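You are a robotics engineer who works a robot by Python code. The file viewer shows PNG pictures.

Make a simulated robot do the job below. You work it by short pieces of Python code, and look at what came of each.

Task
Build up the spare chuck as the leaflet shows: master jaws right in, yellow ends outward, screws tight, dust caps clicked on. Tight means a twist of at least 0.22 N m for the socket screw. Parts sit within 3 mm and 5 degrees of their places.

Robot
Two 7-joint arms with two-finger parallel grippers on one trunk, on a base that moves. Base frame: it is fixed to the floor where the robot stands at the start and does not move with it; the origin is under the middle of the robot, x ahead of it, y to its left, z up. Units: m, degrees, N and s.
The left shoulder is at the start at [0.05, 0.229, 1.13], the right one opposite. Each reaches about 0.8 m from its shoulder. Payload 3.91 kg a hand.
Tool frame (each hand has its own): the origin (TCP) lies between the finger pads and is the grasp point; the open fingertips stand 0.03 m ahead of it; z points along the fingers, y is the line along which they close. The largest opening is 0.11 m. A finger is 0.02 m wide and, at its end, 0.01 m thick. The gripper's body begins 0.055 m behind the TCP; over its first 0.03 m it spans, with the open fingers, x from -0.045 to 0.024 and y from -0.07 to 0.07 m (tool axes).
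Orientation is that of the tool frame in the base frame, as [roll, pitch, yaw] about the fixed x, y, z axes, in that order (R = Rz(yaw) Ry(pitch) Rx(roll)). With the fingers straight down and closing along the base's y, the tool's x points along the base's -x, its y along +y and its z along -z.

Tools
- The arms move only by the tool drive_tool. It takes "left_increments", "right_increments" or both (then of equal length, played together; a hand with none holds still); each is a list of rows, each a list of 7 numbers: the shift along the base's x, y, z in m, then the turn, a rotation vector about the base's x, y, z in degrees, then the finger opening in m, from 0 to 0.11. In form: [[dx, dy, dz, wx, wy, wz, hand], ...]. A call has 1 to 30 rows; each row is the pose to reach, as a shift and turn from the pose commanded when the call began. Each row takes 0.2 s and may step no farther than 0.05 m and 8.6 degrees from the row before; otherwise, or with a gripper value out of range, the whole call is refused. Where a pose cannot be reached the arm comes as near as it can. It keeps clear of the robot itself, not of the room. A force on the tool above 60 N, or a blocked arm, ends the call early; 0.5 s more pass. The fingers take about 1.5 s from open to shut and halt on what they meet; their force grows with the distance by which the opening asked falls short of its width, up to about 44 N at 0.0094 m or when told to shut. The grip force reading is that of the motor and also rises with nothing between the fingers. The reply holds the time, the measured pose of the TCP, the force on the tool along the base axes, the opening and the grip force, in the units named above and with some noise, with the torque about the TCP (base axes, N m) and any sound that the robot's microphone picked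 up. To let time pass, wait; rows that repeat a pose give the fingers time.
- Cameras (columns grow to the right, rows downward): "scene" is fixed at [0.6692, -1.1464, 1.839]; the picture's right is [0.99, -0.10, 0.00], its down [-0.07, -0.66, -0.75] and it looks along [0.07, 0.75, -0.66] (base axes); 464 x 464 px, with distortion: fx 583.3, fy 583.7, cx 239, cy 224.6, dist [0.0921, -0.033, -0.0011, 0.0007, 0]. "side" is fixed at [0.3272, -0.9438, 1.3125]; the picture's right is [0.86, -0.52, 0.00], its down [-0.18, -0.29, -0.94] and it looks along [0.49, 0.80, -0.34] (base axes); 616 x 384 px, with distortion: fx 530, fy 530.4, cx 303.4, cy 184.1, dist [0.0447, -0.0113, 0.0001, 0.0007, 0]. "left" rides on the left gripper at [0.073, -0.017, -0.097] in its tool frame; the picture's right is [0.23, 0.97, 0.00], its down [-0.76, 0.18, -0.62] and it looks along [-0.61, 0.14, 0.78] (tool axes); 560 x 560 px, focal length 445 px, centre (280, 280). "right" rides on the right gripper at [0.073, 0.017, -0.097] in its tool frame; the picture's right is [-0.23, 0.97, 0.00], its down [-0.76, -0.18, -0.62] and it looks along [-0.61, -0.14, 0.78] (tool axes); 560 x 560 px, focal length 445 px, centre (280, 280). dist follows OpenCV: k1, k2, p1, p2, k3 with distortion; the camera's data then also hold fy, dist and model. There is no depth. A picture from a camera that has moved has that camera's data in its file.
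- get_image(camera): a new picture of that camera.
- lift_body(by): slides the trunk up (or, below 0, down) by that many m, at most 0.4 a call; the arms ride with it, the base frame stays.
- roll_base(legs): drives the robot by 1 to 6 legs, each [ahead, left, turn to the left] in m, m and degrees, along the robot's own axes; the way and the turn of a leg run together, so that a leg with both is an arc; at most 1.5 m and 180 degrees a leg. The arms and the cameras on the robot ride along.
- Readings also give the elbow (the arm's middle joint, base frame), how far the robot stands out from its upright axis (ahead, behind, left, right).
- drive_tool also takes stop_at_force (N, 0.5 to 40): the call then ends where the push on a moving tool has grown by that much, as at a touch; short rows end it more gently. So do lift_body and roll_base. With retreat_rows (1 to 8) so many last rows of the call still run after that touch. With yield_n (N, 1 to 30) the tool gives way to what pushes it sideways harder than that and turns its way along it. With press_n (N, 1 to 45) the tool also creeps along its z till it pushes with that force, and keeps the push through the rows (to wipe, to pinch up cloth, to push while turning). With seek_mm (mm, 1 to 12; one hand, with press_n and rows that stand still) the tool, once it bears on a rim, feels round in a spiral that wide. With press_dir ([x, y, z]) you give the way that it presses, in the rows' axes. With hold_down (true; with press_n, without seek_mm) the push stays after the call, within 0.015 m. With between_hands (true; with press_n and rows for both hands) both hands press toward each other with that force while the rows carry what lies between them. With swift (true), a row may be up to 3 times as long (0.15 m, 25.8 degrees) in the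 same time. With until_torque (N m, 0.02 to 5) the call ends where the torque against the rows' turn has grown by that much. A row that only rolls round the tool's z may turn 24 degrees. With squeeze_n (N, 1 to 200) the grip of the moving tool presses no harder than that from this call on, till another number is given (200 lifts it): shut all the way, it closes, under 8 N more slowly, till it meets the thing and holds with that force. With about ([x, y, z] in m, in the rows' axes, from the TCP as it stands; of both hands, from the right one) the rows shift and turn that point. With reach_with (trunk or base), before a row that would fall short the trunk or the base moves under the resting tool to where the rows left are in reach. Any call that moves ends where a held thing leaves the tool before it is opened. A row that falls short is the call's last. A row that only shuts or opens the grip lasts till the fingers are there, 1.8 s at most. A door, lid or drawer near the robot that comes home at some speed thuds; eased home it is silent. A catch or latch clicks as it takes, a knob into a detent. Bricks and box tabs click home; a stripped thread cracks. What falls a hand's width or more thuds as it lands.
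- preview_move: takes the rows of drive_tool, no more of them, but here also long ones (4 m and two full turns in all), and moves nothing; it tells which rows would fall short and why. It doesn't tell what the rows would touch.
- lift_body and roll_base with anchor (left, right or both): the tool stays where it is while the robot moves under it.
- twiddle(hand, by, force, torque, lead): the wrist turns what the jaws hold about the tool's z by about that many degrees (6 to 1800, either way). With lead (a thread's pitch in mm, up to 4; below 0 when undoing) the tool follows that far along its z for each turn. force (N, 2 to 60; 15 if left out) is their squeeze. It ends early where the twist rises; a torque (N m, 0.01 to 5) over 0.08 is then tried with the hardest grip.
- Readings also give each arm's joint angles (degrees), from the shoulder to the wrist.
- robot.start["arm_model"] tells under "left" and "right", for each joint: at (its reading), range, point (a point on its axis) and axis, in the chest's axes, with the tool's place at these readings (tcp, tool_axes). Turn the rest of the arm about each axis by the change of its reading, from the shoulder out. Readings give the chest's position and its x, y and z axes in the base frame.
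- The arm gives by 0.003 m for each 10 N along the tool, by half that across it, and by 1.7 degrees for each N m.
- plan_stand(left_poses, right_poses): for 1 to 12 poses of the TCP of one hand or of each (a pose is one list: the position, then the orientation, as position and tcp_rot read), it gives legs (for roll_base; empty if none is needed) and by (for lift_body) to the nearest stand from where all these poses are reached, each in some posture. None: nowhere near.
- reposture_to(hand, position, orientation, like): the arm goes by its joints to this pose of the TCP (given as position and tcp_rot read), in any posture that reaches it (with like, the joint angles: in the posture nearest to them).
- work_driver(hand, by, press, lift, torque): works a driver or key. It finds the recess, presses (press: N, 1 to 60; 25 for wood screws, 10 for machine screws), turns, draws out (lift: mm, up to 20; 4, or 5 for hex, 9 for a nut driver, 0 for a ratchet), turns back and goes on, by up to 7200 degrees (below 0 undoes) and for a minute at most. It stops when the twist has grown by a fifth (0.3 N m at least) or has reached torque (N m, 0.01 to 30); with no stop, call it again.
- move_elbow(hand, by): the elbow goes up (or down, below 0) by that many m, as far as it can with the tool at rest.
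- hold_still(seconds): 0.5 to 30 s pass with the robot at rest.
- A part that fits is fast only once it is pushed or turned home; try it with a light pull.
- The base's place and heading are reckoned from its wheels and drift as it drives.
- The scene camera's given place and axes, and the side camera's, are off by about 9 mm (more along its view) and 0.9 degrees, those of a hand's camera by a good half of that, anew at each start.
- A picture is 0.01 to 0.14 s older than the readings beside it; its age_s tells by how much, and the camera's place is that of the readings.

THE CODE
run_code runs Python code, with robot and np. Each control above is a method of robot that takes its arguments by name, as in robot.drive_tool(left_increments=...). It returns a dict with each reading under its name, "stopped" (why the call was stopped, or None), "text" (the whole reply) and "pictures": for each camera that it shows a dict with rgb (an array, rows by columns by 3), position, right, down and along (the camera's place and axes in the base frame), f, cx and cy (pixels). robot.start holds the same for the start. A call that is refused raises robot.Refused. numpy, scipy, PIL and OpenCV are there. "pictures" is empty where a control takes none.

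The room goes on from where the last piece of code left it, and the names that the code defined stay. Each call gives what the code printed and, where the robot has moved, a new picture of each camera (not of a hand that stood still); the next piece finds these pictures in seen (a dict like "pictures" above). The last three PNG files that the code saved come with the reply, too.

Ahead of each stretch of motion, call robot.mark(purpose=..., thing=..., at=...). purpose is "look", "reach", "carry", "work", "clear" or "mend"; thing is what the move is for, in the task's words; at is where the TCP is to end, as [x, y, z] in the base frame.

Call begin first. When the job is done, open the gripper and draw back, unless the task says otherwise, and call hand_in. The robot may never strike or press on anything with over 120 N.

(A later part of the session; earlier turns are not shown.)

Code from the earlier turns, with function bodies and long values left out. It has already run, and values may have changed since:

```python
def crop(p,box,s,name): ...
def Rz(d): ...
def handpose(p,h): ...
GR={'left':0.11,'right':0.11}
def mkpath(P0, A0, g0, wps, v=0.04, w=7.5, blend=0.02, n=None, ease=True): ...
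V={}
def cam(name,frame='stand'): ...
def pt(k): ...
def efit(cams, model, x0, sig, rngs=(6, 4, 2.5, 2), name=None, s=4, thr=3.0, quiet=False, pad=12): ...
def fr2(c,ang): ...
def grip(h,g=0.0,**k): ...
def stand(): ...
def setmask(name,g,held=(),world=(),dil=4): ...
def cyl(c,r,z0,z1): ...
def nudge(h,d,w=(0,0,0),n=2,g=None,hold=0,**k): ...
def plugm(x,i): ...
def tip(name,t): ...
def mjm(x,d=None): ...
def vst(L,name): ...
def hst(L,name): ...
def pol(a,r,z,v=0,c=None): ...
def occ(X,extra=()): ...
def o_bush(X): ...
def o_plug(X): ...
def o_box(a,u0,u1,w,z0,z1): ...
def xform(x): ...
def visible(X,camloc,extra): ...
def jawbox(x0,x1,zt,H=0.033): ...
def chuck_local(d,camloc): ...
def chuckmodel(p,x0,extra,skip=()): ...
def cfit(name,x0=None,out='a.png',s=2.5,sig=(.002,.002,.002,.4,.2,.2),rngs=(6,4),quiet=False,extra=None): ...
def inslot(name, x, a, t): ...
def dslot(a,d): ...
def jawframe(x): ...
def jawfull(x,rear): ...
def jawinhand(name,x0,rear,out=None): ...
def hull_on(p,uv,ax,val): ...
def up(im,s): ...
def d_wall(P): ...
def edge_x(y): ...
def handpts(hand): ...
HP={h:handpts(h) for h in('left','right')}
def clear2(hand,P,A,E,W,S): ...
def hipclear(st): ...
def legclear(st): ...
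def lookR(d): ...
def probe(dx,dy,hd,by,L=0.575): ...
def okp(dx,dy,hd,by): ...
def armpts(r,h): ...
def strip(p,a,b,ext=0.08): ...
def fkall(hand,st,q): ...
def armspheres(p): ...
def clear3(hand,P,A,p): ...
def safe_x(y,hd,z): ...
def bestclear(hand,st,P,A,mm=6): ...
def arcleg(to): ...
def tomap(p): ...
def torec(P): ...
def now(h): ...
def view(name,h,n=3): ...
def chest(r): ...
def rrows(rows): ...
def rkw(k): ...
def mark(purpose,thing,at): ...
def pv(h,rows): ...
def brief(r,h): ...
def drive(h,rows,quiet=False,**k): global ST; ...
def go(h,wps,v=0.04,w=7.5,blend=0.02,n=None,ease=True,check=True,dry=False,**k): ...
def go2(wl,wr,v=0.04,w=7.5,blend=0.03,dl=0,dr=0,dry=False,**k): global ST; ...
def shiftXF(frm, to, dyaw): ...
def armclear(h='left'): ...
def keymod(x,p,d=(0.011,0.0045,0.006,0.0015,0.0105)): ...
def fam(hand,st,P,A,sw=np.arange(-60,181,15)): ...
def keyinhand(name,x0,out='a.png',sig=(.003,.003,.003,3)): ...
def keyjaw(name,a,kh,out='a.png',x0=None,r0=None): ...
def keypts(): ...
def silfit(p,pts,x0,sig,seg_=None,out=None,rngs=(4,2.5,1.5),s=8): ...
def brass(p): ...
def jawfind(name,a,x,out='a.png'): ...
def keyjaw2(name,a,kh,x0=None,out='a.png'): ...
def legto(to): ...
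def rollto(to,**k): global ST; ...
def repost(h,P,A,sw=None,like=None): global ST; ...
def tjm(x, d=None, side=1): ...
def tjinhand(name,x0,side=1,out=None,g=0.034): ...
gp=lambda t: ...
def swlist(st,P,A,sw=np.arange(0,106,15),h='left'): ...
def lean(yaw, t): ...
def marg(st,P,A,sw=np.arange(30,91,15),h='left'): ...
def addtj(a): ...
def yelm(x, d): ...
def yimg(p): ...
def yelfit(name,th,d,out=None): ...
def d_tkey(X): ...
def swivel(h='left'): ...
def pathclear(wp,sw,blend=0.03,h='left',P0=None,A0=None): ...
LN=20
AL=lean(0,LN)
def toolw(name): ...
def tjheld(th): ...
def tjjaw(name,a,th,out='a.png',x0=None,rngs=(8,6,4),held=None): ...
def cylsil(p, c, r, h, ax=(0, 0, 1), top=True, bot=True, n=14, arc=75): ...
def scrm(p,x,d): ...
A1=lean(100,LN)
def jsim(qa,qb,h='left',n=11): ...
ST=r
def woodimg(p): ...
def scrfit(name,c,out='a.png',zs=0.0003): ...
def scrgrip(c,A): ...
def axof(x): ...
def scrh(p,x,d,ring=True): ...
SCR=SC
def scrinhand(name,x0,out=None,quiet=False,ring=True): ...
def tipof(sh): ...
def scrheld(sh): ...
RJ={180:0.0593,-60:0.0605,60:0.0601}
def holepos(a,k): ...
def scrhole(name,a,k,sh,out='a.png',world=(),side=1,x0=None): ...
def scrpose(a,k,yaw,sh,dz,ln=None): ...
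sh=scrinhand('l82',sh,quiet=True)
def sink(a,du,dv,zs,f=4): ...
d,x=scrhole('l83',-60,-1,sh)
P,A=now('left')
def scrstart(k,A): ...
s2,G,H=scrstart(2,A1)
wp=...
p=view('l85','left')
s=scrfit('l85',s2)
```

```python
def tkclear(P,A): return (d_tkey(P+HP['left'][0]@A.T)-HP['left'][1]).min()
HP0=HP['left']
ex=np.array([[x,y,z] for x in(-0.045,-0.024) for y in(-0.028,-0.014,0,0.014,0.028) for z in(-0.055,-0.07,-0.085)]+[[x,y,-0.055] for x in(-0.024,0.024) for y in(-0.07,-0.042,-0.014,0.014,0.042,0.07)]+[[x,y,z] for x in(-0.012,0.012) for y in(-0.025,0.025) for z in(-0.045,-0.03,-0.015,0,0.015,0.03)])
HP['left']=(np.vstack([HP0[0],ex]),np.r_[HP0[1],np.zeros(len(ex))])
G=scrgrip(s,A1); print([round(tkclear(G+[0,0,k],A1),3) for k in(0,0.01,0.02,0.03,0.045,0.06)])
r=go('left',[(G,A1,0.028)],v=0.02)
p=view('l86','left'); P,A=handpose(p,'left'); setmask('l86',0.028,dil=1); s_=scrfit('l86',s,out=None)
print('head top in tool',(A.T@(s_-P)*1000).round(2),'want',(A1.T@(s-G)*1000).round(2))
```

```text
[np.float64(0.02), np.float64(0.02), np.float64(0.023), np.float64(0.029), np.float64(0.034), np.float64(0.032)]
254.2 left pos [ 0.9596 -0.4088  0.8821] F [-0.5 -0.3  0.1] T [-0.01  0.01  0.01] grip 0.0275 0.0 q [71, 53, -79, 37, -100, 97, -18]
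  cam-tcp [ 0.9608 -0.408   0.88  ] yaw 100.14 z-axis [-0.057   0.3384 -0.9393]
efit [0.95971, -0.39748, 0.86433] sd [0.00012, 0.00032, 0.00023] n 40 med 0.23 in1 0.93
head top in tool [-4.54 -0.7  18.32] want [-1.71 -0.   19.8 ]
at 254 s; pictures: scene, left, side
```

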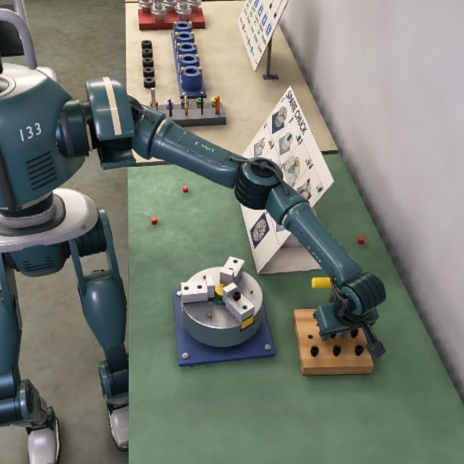

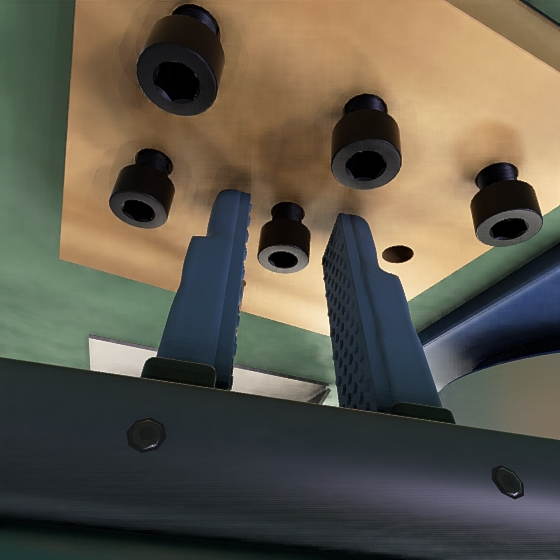

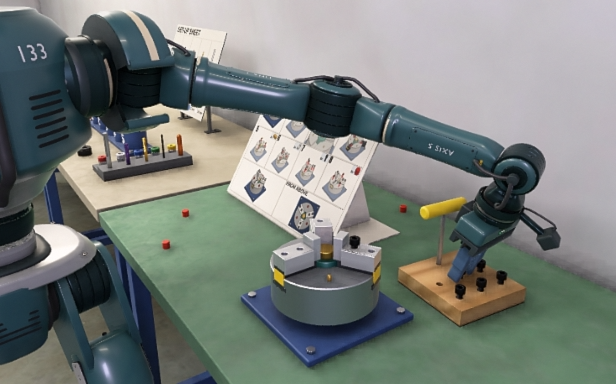

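```python
def scrpick(s_,A,tag):
    P,A_=now('left'); e=scrgrip(s_,A_)-P
    if np.linalg.norm(e)<0.002: r=grip('left',0.0,squeeze_n=20)
    else: r=nudge('left',e*0.75,n=2,g=0.0,hold=4,squeeze_n=20)
    p=view(tag,'left'); Pg,Ag=handpose(p,'left'); c0=AL@(Ag.T@(s_-Pg)); print('head top in hand',(c0*1000).round(2))
    return Pg,Ag,c0
Pg,Ag,c0=scrpick(s_,A1,'l87'); print(ST['left_grip_width'],ST['left_gripper_force'])
if ST['left_grip_width']<0.0165 and ST['left_gripper_force']>12:
    sh=np.r_[c0[0]+0.0012,0.0007,c0[2],-1,0.5]
    Pt,At=scrpose(-60,1,122.75,sh,0.005); mark('carry','socket screw',Pt-[0,0,0.03])
    r=go('left',[(Pg+[0,0,0.03],Ag,None)],v=0.02,stop_at_force=10)
    wp=[(Pg+[-0.012,-0.012,0.09],lean(101,LN),None),(Pt+[0.05,-0.015,0.02],lean(118,LN),None),(Pt,At,None)]
    r=go('left',wp,blend=0.025)
    view('l88','left'); sh=scrinhand('l88',sh,out='b.png')
    SW=[cyl(holepos(-60,-1),0.0085,0.942,0.958)]
    d,x=scrhole('l88',-60,1,sh,world=SW)
```

```text
255.6 left pos [ 0.9604 -0.4076  0.8826] F [-0.4 -0.2  0. ] T [-0.   -0.01  0.01] grip 0.0153 21.9 q [71, 53, -78, 37, -100, 97, -18]
head top in hand [ 10.56  -0.55 -18.61]
0.0153 21.9
257.4 left pos [ 0.9612 -0.406   0.9115] F [-0.6  0.5 -0.1] T [-0.03 -0.03  0.03] grip 0.0152 21.9 q [74, 56, -78, 42, -100, 101, -17]
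  cam-tcp [ 0.9608 -0.4072  0.911 ] yaw 100.26 z-axis [-0.0577  0.3375 -0.9395]
259.7 left pos [ 0.7806 -0.3949  1.0079] F [ 0.9  1.2 -1. ] T [-0.03  0.03  0.01] grip 0.0152 22.0 q [78, 69, -75, 91, -80, 108, 45]
  cam-tcp [ 0.7815 -0.3967  1.0069] yaw 122.63 z-axis [-0.1947  0.283  -0.9392]
efit [0.01212, 0.00069, -0.01845, 0.37403, 0.73171] sd [0.00023, 0.00015, 0.00016, 0.28329, 0.2526] n 48 med 0.16 in1 1.00
jaw r,v,z [60.79 -0.47 31.18] | tip - hole (u,v,z) [-1.86  0.01  6.39] lean [-0.7  1. ]
at 260 s; pictures: scene, left, side, b.png, a.png
```

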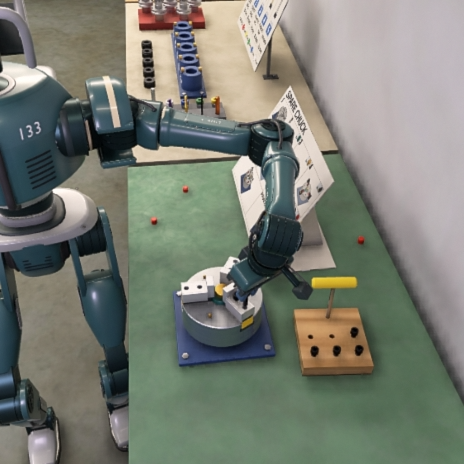

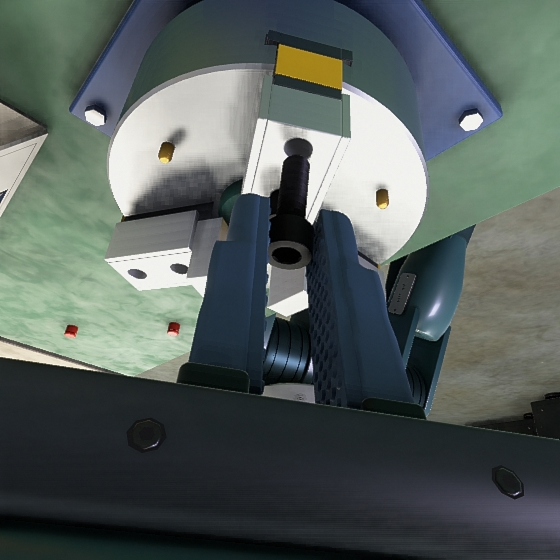

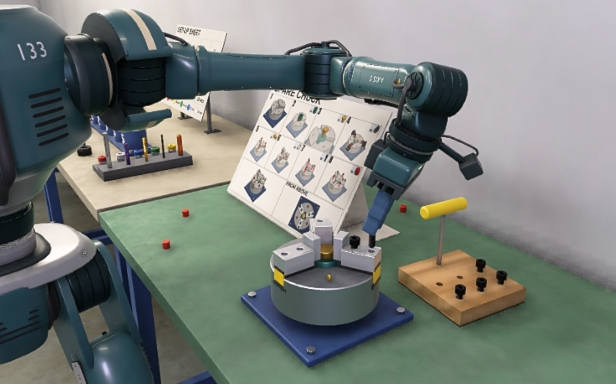

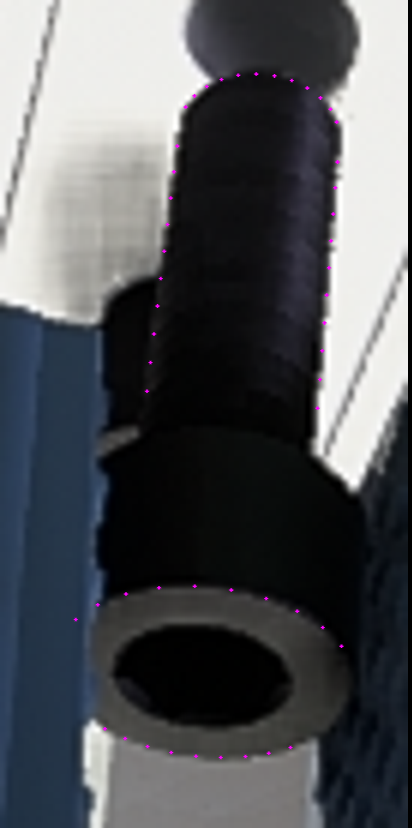

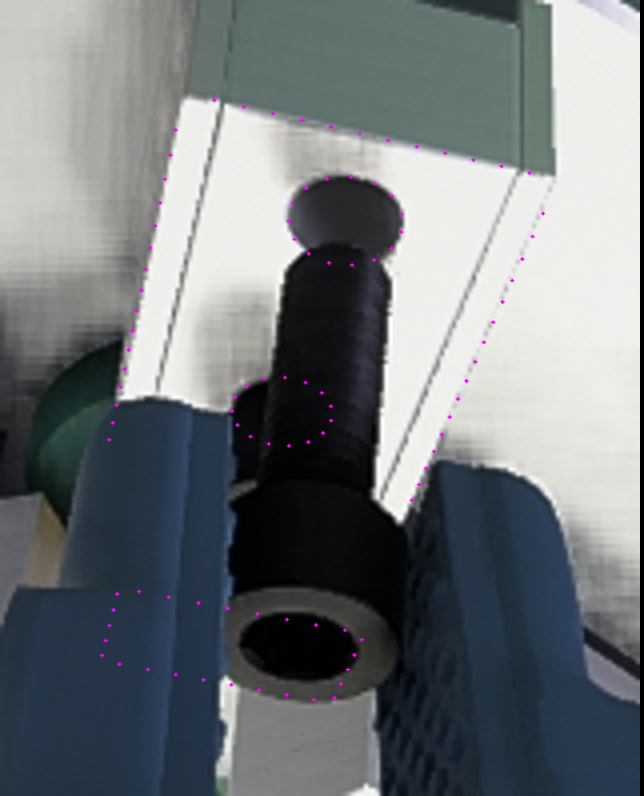

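```python
def corr(e): return 0.0 if abs(e)<0.3 else -np.sign(e)*max(abs(e)-0.7,0.6*abs(e))
def scrplace(a,k,sh,d,tag,world=()):
    r=nudge('left',dslot(a,[corr(d[0]),corr(d[1]),-(d[2]-2.2)]),n=2)
    view(tag,'left'); d,x=scrhole(tag,a,k,sh,world=world,out='b.png')
    if max(abs(d[:2]))>1.3: print('not sunk'); return d,x
    r=sink(a,-0.8*d[0],-0.8*d[1],[0.6,1.5,3,5,9,14,19,23,26,28,29.5],f=5)
    view(tag+'b','left'); return scrhole(tag+'b',a,k,sh,world=world)
d,x=scrplace(-60,1,sh,d,'l89',SW)
```

```text
260.4 left pos [ 0.7797 -0.3978  1.0042] F [-0.3 -0.6 -0.4] T [-0.01  0.02 -0.01] grip 0.0152 21.2 q [78, 69, -75, 90, -80, 108, 45]
jaw r,v,z [60.65 -0.51 31.12] | tip - hole (u,v,z) [-0.05 -1.15  2.39] lean [-0.7  0.9]
STOP: stopped in row 5 (left hand): the force on the tool changed by as much as was asked; the commanded pose now li
261.9 left pos [ 0.781  -0.3994  1.0013] F [0.1 0.4 0.3] T [ 0.02  0.01 -0.02] grip 0.0152 21.2 q [78, 69, -75, 90, -80, 108, 44]
jaw r,v,z [60.7  -0.54 31.19] | tip - hole (u,v,z) [ 1.21 -1.43  0.22] lean [-0.7  0.9]
at 262 s; pictures: scene, left, side, b.png, a.png
```

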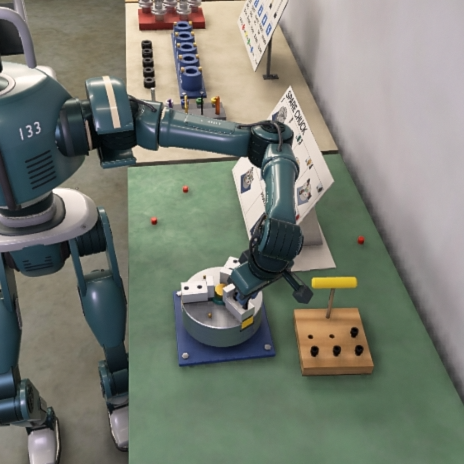

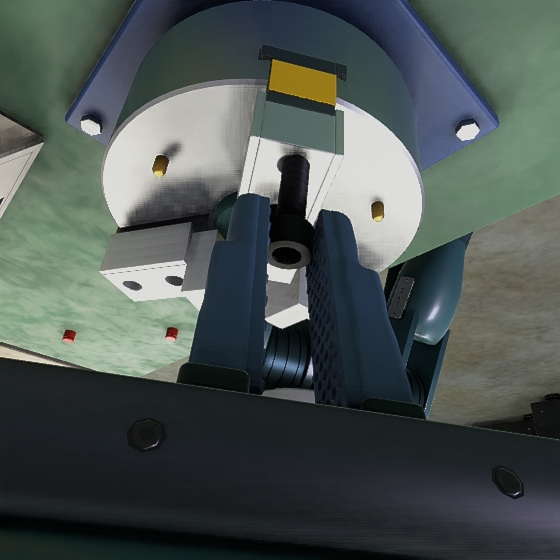

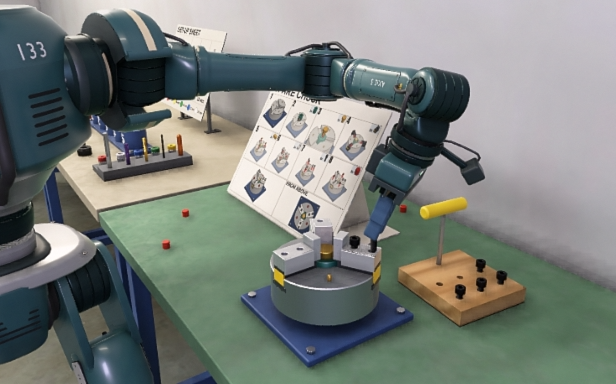

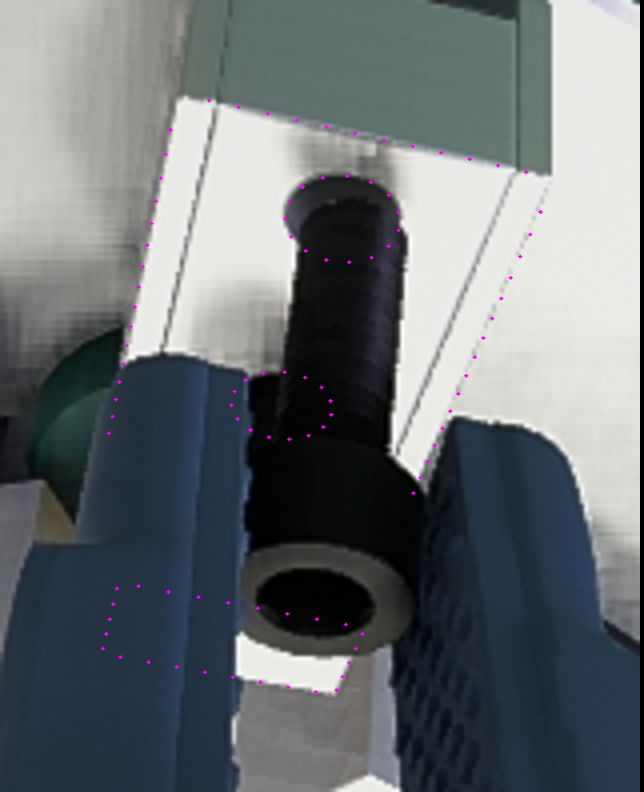

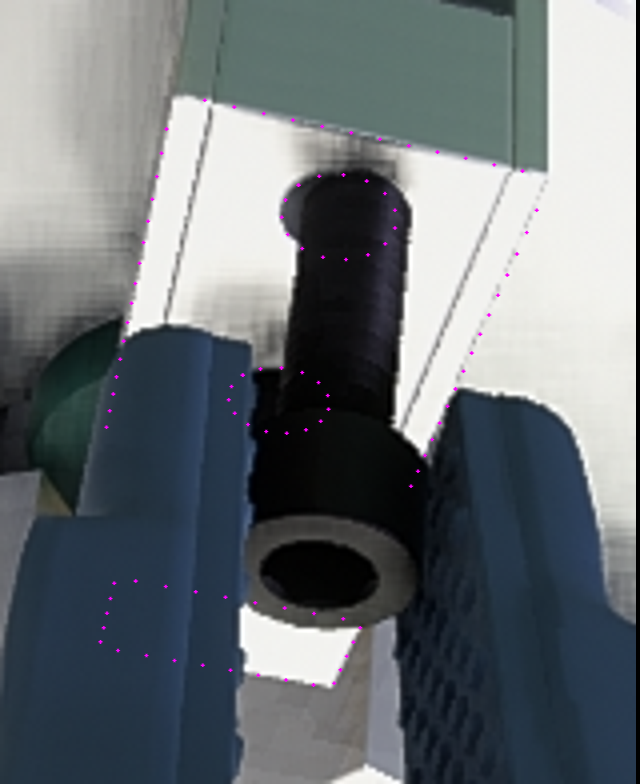

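```python
rows=[list(dslot(-60,q))+[0,0,0,GR['left']] for q in([-0.3,0.3,0.8],[-1.1,1.3,1.0],[-1.1,1.3,1.0])]
r=drive('left',rows)
view('l90','left'); sh=scrinhand('l90',sh); d,x=scrhole('l90',-60,1,sh,world=SW)
```

```text
262.5 left pos [ 0.783  -0.3976  1.0024] F [0.  0.3 0. ] T [0. 0. 0.] grip 0.0152 21.8 q [78, 69, -75, 90, -80, 108, 44]
efit [0.01205, 0.00066, -0.0184, 0.4465, 0.96999] sd [0.00023, 0.00015, 0.00016, 0.29454, 0.26601] n 47 med 0.20 in1 0.98
jaw r,v,z [60.62 -0.56 31.16] | tip - hole (u,v,z) [1.54 0.81 0.31] lean [-1.3  0.6]
at 263 s; pictures: scene, side, a.png
```

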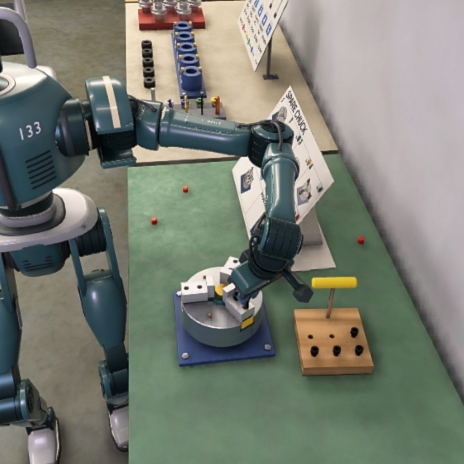

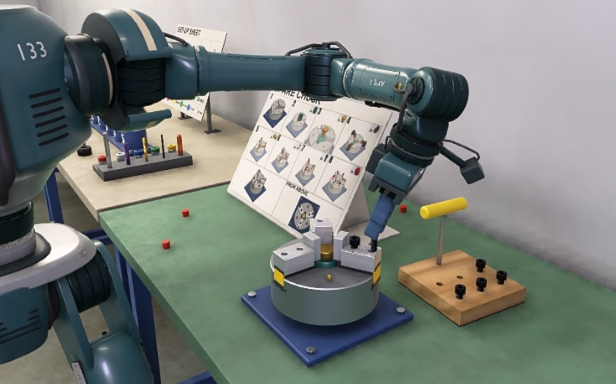

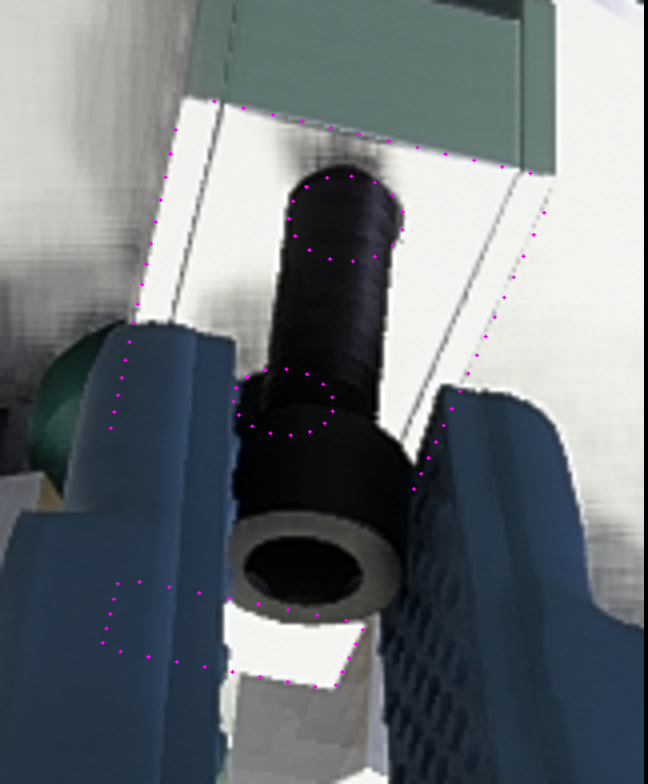

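```python
def slidein(a,d,over=1.15,n=7,hold=2,f=2.5):
    rows=[list(dslot(a,[-d[0]*over*min(1,(i+1)/n),-d[1]*over*min(1,(i+1)/n),0]))+[0,0,0,GR['left']] for i in range(n+hold)]
    return drive('left',rows,press_n=f,press_dir=[0,0,-1])
r=slidein(-60,d)
view('l91','left'); sh2=scrinhand('l91',sh); d,x=scrhole('l91',-60,1,sh,world=SW)
```

```text
264.7 left pos [ 0.7809 -0.3967  0.9958] F [-0.7 -0.8 -0.6] T [-0.01 -0.01  0.01] grip 0.0152 21.6 q [77, 69, -76, 91, -81, 107, 45]
efit [0.01217, 0.00067, -0.01837, 0.44641, 0.32726] sd [0.00023, 0.00015, 0.00017, 0.31449, 0.27723] n 41 med 0.20 in1 0.93
jaw r,v,z [60.21 -0.5  30.98] | tip - hole (u,v,z) [-0.45  0.1  -4.77] lean [-1.3  0.6]
at 265 s; pictures: scene, left, side, a.png
```

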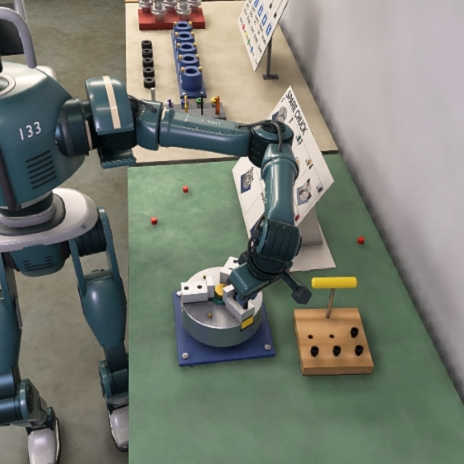

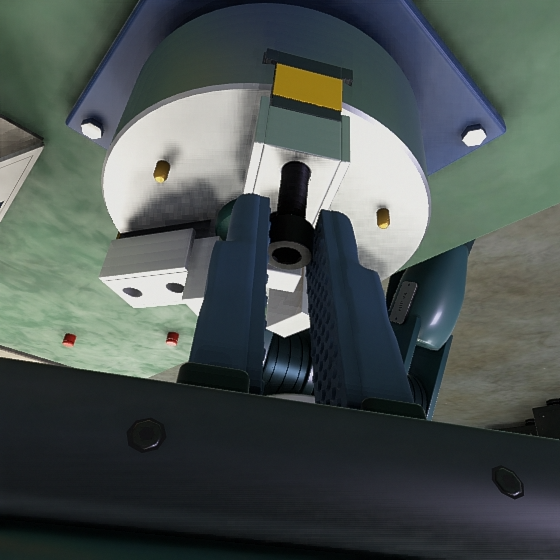

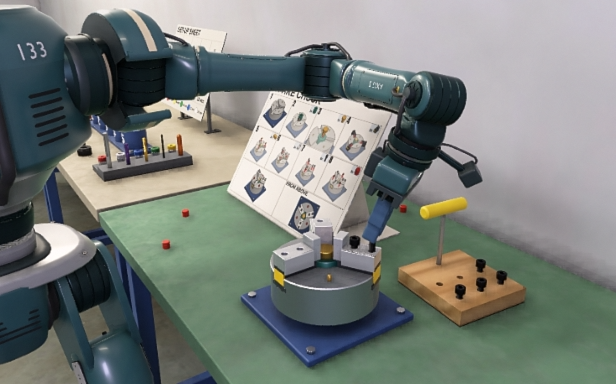

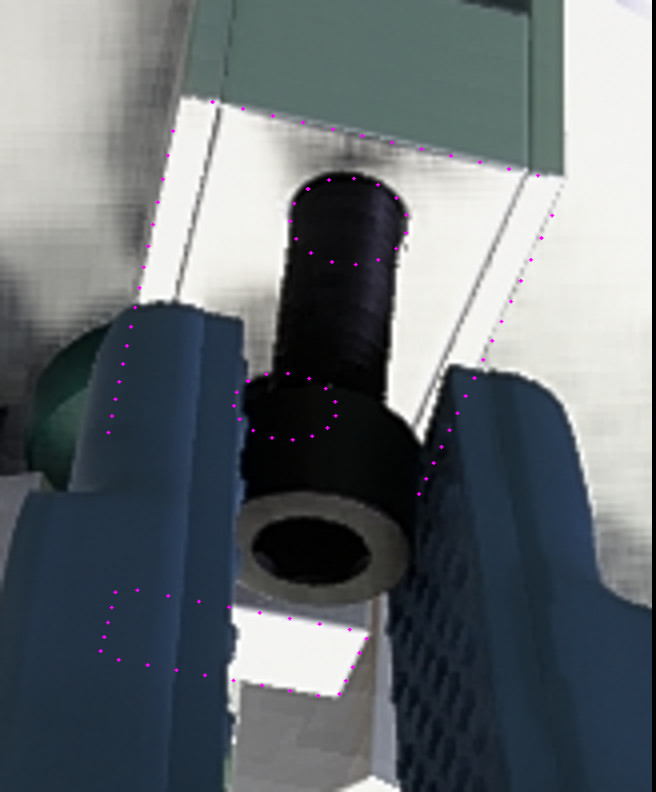

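```python
r=sink(-60,0.2,0,[2,5,9,13,16,19,21,22.5,24],f=5)
view('l92','left'); d,x=scrhole('l92',-60,1,sh,world=SW)
```

```text
STOP: stopped in row 9 (left hand): the force on the tool changed by as much as was asked; the commanded pose now li
267.0 left pos [ 0.7794 -0.3959  0.977 ] F [0.  0.6 1. ] T [-0.   -0.02  0.  ] grip 0.0152 21.7 q [75, 69, -76, 91, -82, 104, 44]
jaw r,v,z [60.53  0.16 31.21] | tip - hole (u,v,z) [ -1.21  -1.23 -25.82] lean [-1.2  0.5]
at 267 s; pictures: scene, left, side, a.png
```

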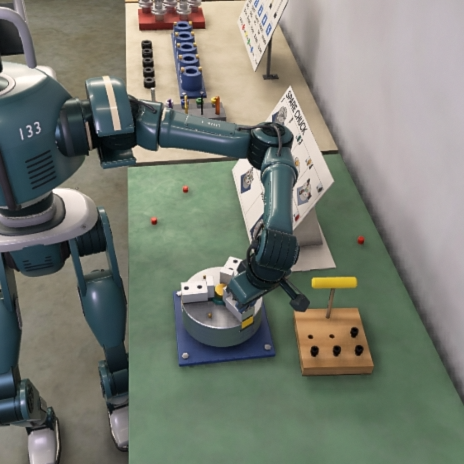

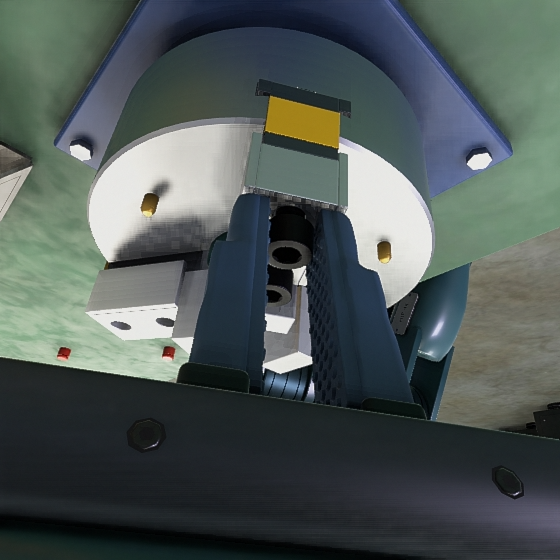

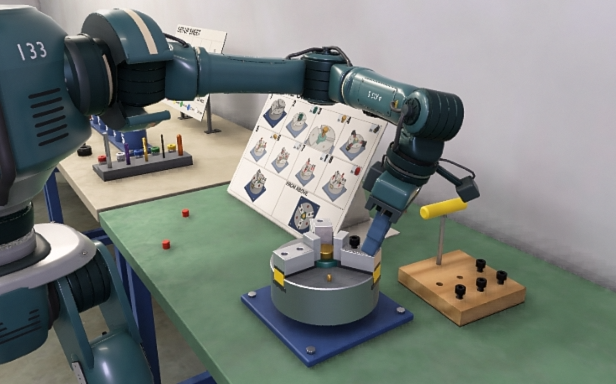

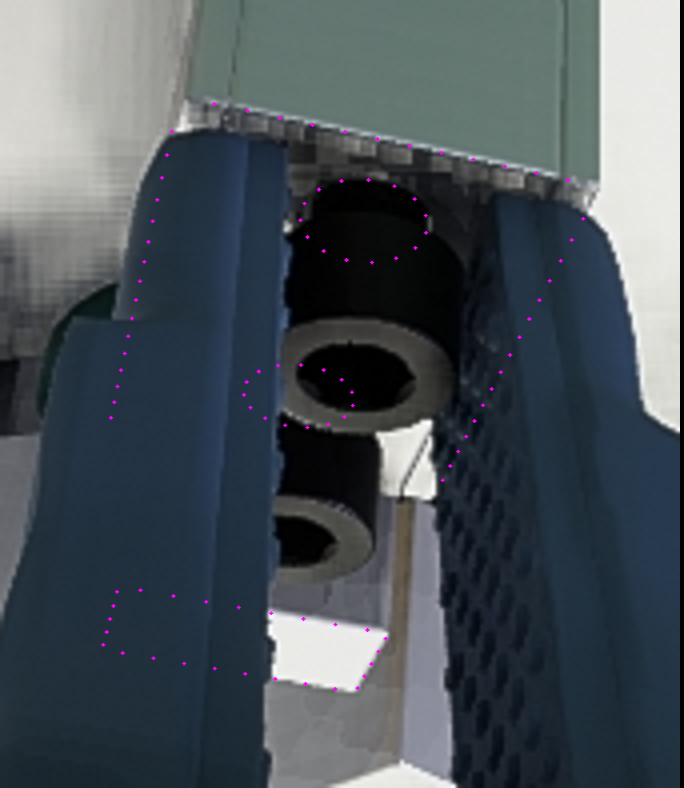

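```python
A1=lean(85,LN); s3,G,H=scrstart(3,A1)
print([round(float(tkclear(G+[0,0,k],A1)),3) for k in(0,0.01,0.02,0.03,0.045,0.06)]); swlist(stand(),G,A1,sw=[75,90])
Pt,At=scrpose(60,1,70,sh,0.005); swlist(stand(),Pt,At,sw=[60,75,90,100])
mark('clear','socket screw',np.array([0.79,-0.405,1.0]))
r=grip('left',0.027); P,A=now('left')
mark('reach','socket screw',G)
wp=[(P+[0.004,-0.006,0.028],lean(122,LN),0.028),([0.90,-0.435,0.99],lean(100,LN),0.028),(H+[-0.02,-0.012,0.03],lean(86,LN),0.028),(H,A1,0.028)]
print(min(tkclear(P_,A_) for P_,A_,g_ in mkpath(P,A,0.028,wp,blend=0.025)))
r=go('left',wp,blend=0.025)
p=view('l93','left'); setmask('l93',0.028,dil=1); s=scrfit('l93',s3)
```

```text
[0.024, 0.024, 0.027, 0.033, 0.036, 0.036]
     75 [76, 44, -97, 15, -91, 90, -45] m 13 clear [0.143 0.21  0.102] E [ 0.79 -0.27  1.13]
     90 [74, 44, -80, 15, -106, 92, -45] m 13 clear [0.14  0.21  0.102] E [ 0.79 -0.27  1.12]
     90 [86, 87, -87, 125, -88, 110, 6] m 5 clear [0.102 0.132 0.338] E [ 0.85 -0.05  1.18]
     60 [-13, 116, -2, 125, -75, 83, 2] m 19 clear [0.218 0.132 0.338] E [ 0.83 -0.08  1.32]
     75 [-15, 103, 8, 125, -82, 96, 5] m 19 clear [0.156 0.132 0.338] E [ 0.85 -0.06  1.25]
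267.6 left pos [ 0.7816 -0.3965  0.9758] F [-0.2 -0.2  0.8] T [ 0.01 -0.02  0.02] grip 0.027 0.0 q [75, 69, -76, 91, -82, 104, 44]
0.04168412528236401
270.2 left pos [ 1.0004 -0.4187  0.9133] F [0.6 0.1 0. ] T [-0.01 -0.02  0.04] grip 0.028 0.1 q [78, 41, -84, 9, -105, 95, -48]
  cam-tcp [ 1.     -0.421   0.9131] yaw 84.72 z-axis [ 0.0301  0.3452 -0.9381]
efit [1.00436, -0.40007, 0.86474] sd [6e-05, 0.00031, 0.00026] n 40 med 0.22 in1 0.97
at 270 s; pictures: scene, left, side, a.png
```

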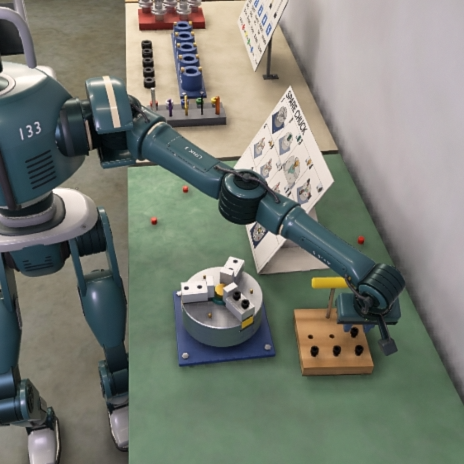

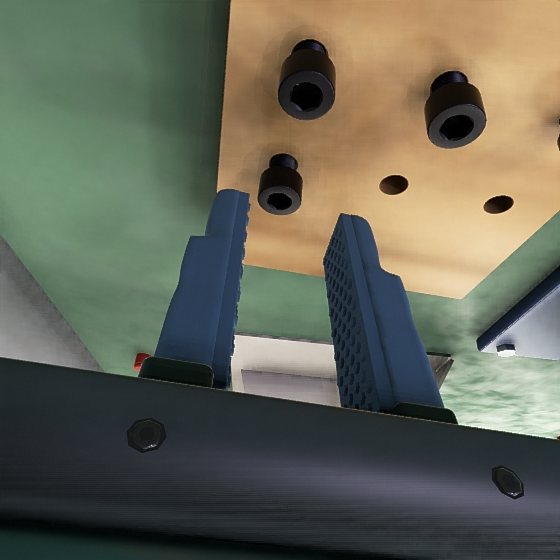

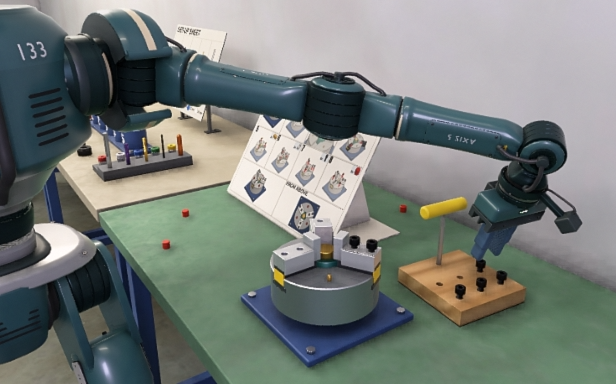

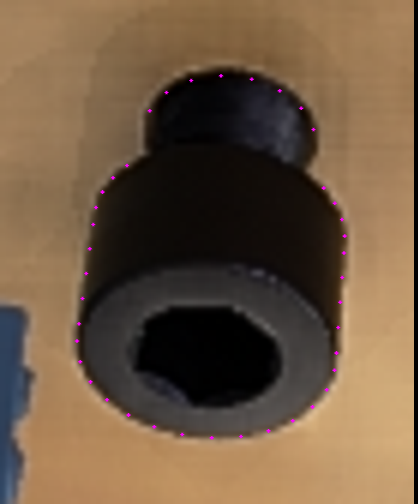

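```python
A1=lean(74,LN); G=scrgrip(s,A1); print([round(float(tkclear(G+[0,0,k],A1)),3) for k in(0,0.01,0.02,0.03,0.045,0.06)])
r=go('left',[(G,A1,0.028)],v=0.02,w=5)
p=view('l94','left'); P,A=handpose(p,'left'); setmask('l94',0.028,dil=1); s_=scrfit('l94',s,out=None)
print('head top in tool',(A.T@(s_-P)*1000).round(2),'want',(A1.T@(s-G)*1000).round(2))
```

```text
[0.019, 0.02, 0.023, 0.029, 0.032, 0.032]
271.5 left pos [ 1.004  -0.4064  0.883 ] F [-0.3 -0.4 -1.1] T [ 0.01 -0.03  0.02] grip 0.028 0.0 q [72, 51, -82, 30, -106, 91, -47]
  cam-tcp [ 1.0035 -0.4072  0.8838] yaw 74.08 z-axis [ 0.0971  0.3307 -0.9387]
efit [1.00548, -0.39936, 0.86504] sd [7e-05, 0.00033, 0.00023] n 38 med 0.25 in1 0.89
head top in tool [-1.17  0.29 20.37] want [-1.71  0.   19.8 ]
at 272 s; pictures: scene, left, side
```

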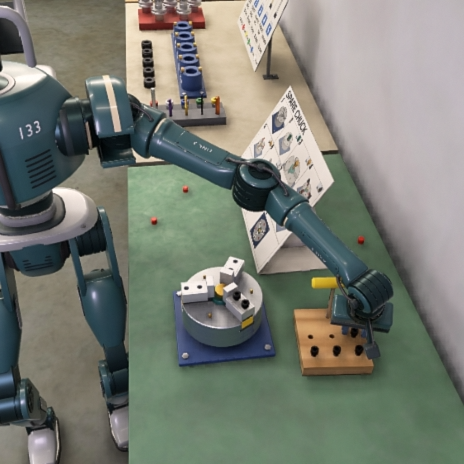

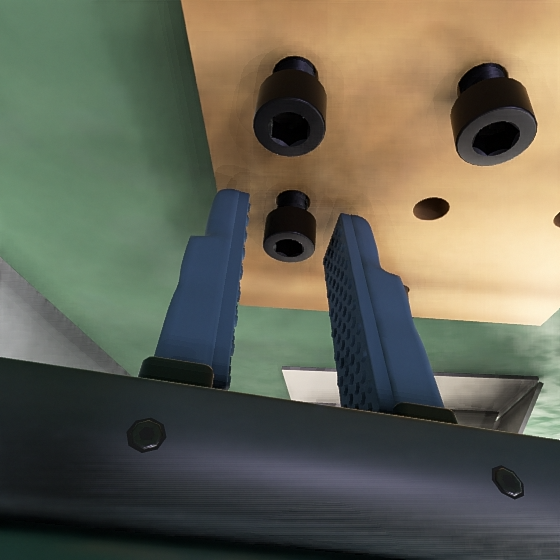

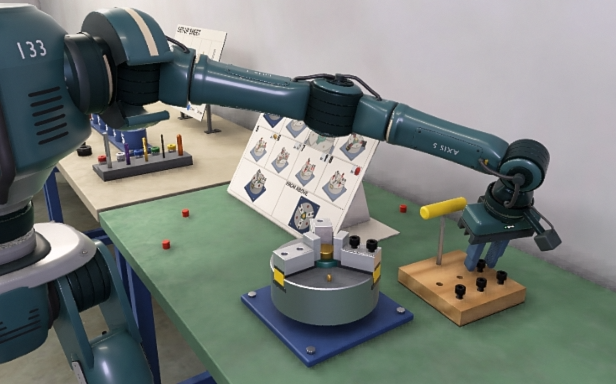

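```python
def tjvis(p,x,side):
    L=tjm(x,side=1); f=Rz(x[3]); c=f.T@(np.array(p['position'])-x[:3]); keep=[]
    for j,cv in enumerate(L):
        Y=(cv-x[:3])@f; t=np.linspace(0.004,0.3,120)[None,:,None]; Q=Y[:,None,:]+t*(c-Y)[:,None,:]
        hid=((Q[...,0]>-0.0425)&(Q[...,0]<-0.0268)&(abs(Q[...,1])<0.0145)&(Q[...,2]<0.0168)).any(1)
        if 3<=j<=6: hid[:]=False
        idx=np.nonzero(~hid)[0]
        for run in np.split(idx,np.nonzero(np.diff(idx)>1)[0]+1):
            if len(run)>=3: keep.append((j,run))
    def m(x,i):
        L=tjm(x,side=1); return [L[j][run] for j,run in keep]
    return m
def scrhole(name,a,k,sh,out='a.png',world=(),side=1,x0=None):
    setmask(name,0.016,scrheld(sh),world,dil=3); p=cam(name)
    x=cfit(name,x0,out=None,rngs=(8,6,4),sig=(.003,.003,.002,.4,.08,.08),quiet=True)
    t0=np.r_[pol(a,RJ[a],x[2]+0.0313,c=x),x[3]+a]
    t=efit([p],tjvis(p,t0,side),t0,(.001,.001,.0004,0.5),rngs=(4,3,2),name=out,s=4,quiet=True,pad=25)
    P,A=handpose(V[name],V[name]['hand']); F=A@AL.T; T=P+F@tipof(sh); hc=fr2(t[:3],t[3])(k*0.0135,0,0)
    d=Rz(t[3]).T@(T-hc)*1000; ax=Rz(t[3]).T@F@axof(sh)
    print('jaw r,v,z',(Rz(x[3]+a).T@(t[:3]-x[:3])*1000).round(2),'| tip - hole (u,v,z)',d.round(2),'lean',np.degrees(ax[:2]).round(1)); return d,x
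def scrw(a,k): return cyl(holepos(a,k),0.009,0.942,0.958)
SW=[scrw(-60,-1),scrw(-60,1)]
Pg,Ag,c0=scrpick(s_,A1,'l95')
if ST['left_grip_width']<0.0165 and ST['left_gripper_force']>12:
    sh=np.r_[c0[0]+0.0013,0.0007,c0[2],0,0.5]
    Pt,At=scrpose(60,1,66,sh,0.005); mark('carry','socket screw',Pt-[0,0,0.03])
    r=go('left',[(Pg+[0,0,0.03],Ag,None)],v=0.02,stop_at_force=10)
    wp=[(Pg+[-0.025,-0.008,0.085],lean(74,LN),None),([0.865,-0.40,1.012],lean(72,LN),None),(Pt+[0.025,-0.02,0.012],lean(67,LN),None),(Pt,At,None)]
    P,A=now('left'); print(min(tkclear(P_,A_) for P_,A_,g_ in mkpath(P,A,0.028,wp,blend=0.025)))
    r=go('left',wp,blend=0.025)
    view('l96','left'); sh=scrinhand('l96',sh,out='b.png')
    d,x=scrhole('l96',60,1,sh,world=SW)
```

```text
272.9 left pos [ 1.0039 -0.4063  0.8829] F [-0.2  0.1  0.1] T [-0.01  0.02 -0.02] grip 0.0151 21.9 q [72, 51, -82, 30, -106, 91, -47]
head top in hand [  7.98   0.21 -18.75]
274.6 left pos [ 1.0036 -0.4047  0.9151] F [ 0.4  0.6 -0.3] T [-0.01 -0.02  0.01] grip 0.015 21.5 q [75, 54, -82, 35, -107, 95, -46]
  cam-tcp [ 1.0037 -0.4063  0.9152] yaw 74.36 z-axis [ 0.0962  0.3307 -0.9388]
0.027176277002551114
277.3 left pos [ 0.7629 -0.2688  1.0054] F [ 0.4  1.1 -0.5] T [ 0.03 -0.04  0.02] grip 0.015 21.5 q [81, 89, -81, 126, -89, 109, 2]
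  cam-tcp [ 0.7622 -0.2682  1.0046] yaw 66.16 z-axis [ 0.1331  0.309  -0.9417]
efit [0.00844, 0.0007, -0.01892, -0.62809, 0.37699] sd [0.00026, 0.00015, 0.00017, 0.27832, 0.32788] n 48 med 0.16 in1 0.90
jaw r,v,z [60.66  0.71 30.88] | tip - hole (u,v,z) [-2.39  2.56  3.5 ] lean [0.7 0.5]
at 277 s; pictures: scene, left, side, b.png, a.png
```

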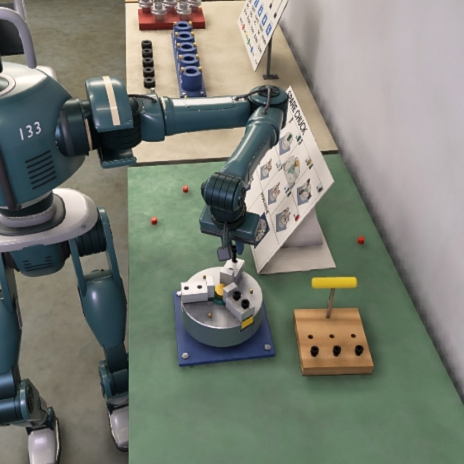

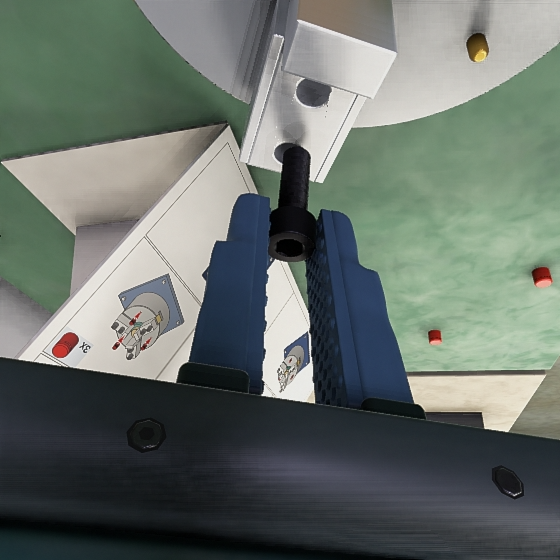

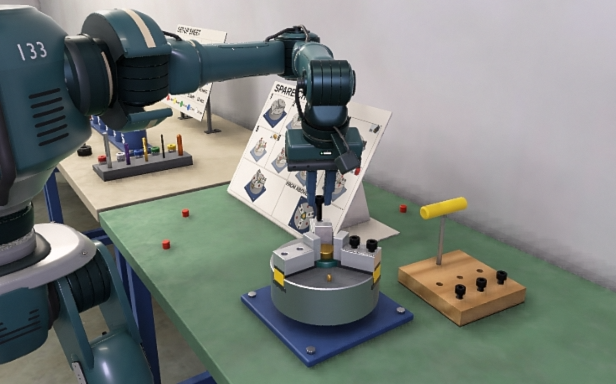

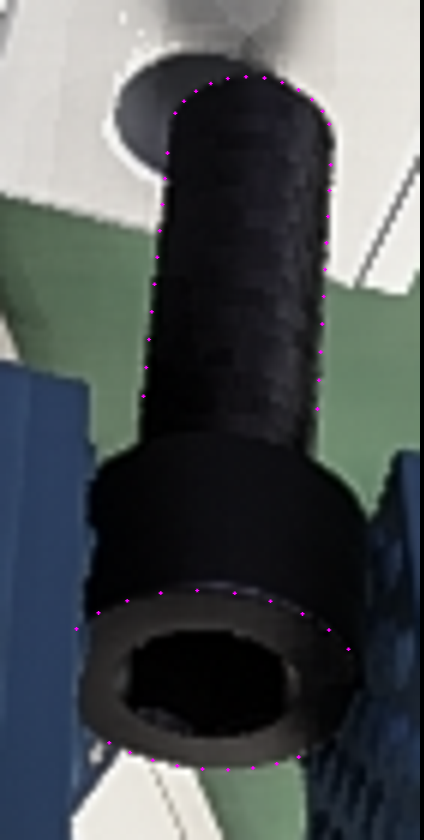

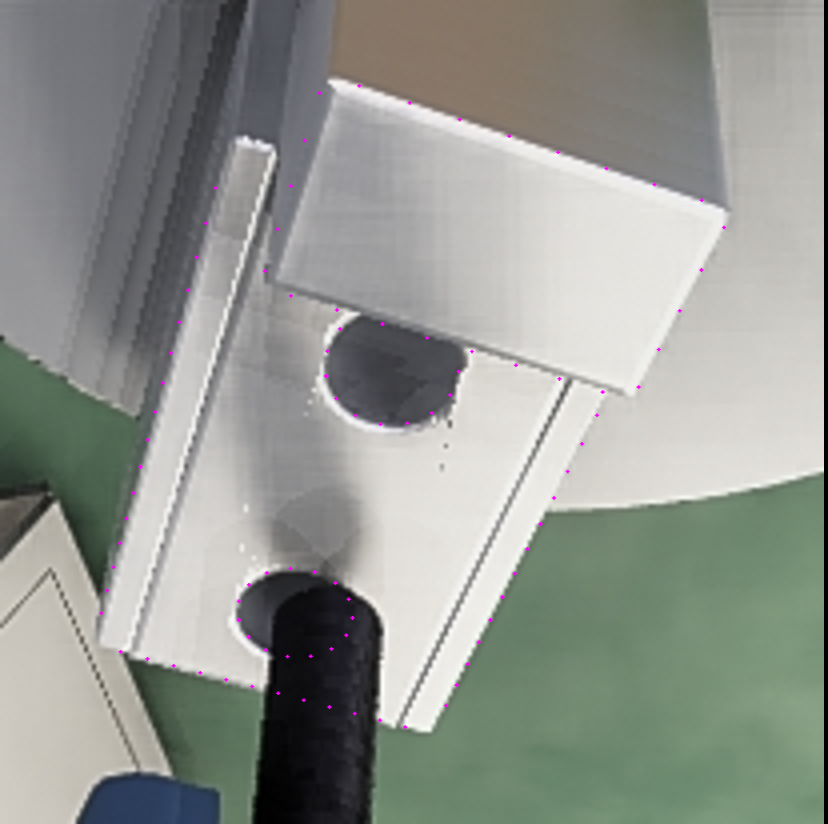

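```python
r=nudge('left',dslot(60,[corr(d[0]),corr(d[1]),-(d[2]-1.6)]),n=2)
view('l97','left'); sh=scrinhand('l97',sh); d,x=scrhole('l97',60,1,sh,world=SW)
```

```text
278.1 left pos [ 0.7673 -0.269   1.0035] F [-0.6  0.  -0.5] T [-0.01 -0.03 -0.01] grip 0.015 21.6 q [81, 89, -81, 126, -90, 109, 1]
efit [0.00832, 0.00072, -0.01891, -0.62434, 0.30253] sd [0.00025, 0.00015, 0.00017, 0.29419, 0.37129] n 46 med 0.29 in1 0.93
jaw r,v,z [60.59  0.67 30.87] | tip - hole (u,v,z) [-1.93 -1.75  2.62] lean [0.6 0.4]
at 278 s; pictures: scene, left, side, a.png
```

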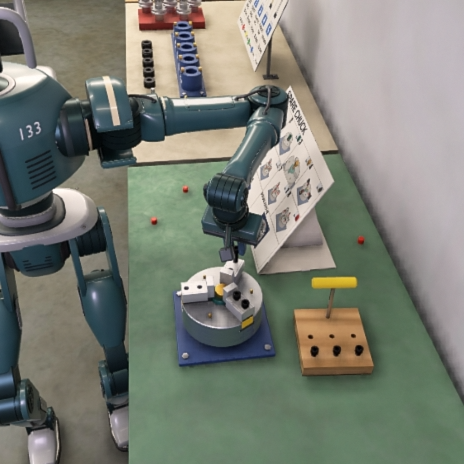

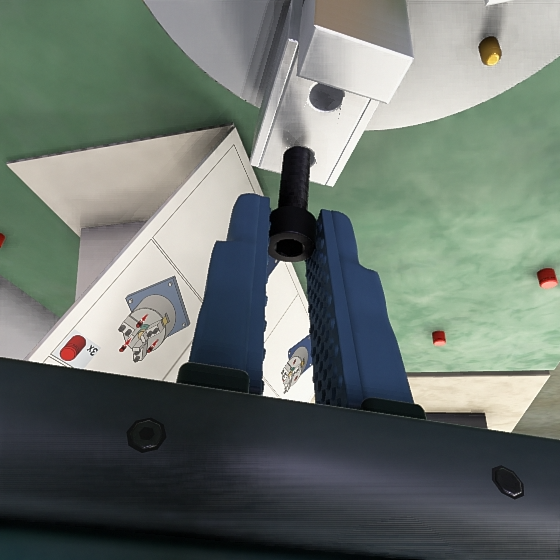

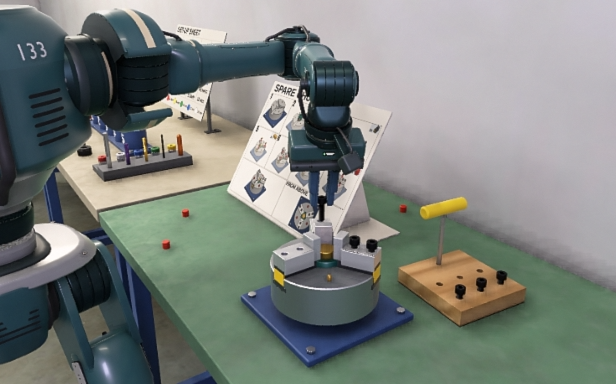

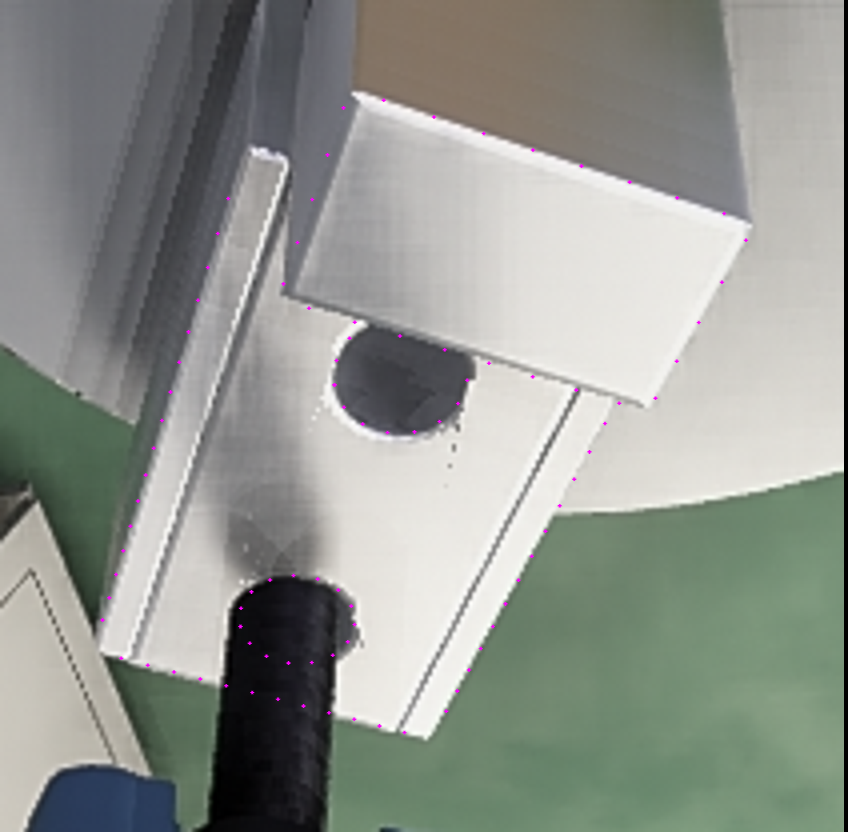

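```python
r=slidein(60,d,over=1.1,n=8,hold=1)
view('l98','left'); sh2=scrinhand('l98',sh); d,x=scrhole('l98',60,1,sh,world=SW)
```

```text
280.3 left pos [ 0.7668 -0.2663  0.9998] F [-0.2 -0.5 -0.6] T [0.03 0.04 0.03] grip 0.015 21.8 q [80, 89, -82, 126, -90, 108, 2]
efit [0.00825, 0.00072, -0.01892, -0.57075, -0.3014] sd [0.00026, 0.00016, 0.00017, 0.31951, 0.31284] n 47 med 0.20 in1 0.98
jaw r,v,z [60.59  0.55 30.98] | tip - hole (u,v,z) [ 0.44  0.28 -1.4 ] lean [0.6 0.4]
at 280 s; pictures: scene, left, side, a.png
```

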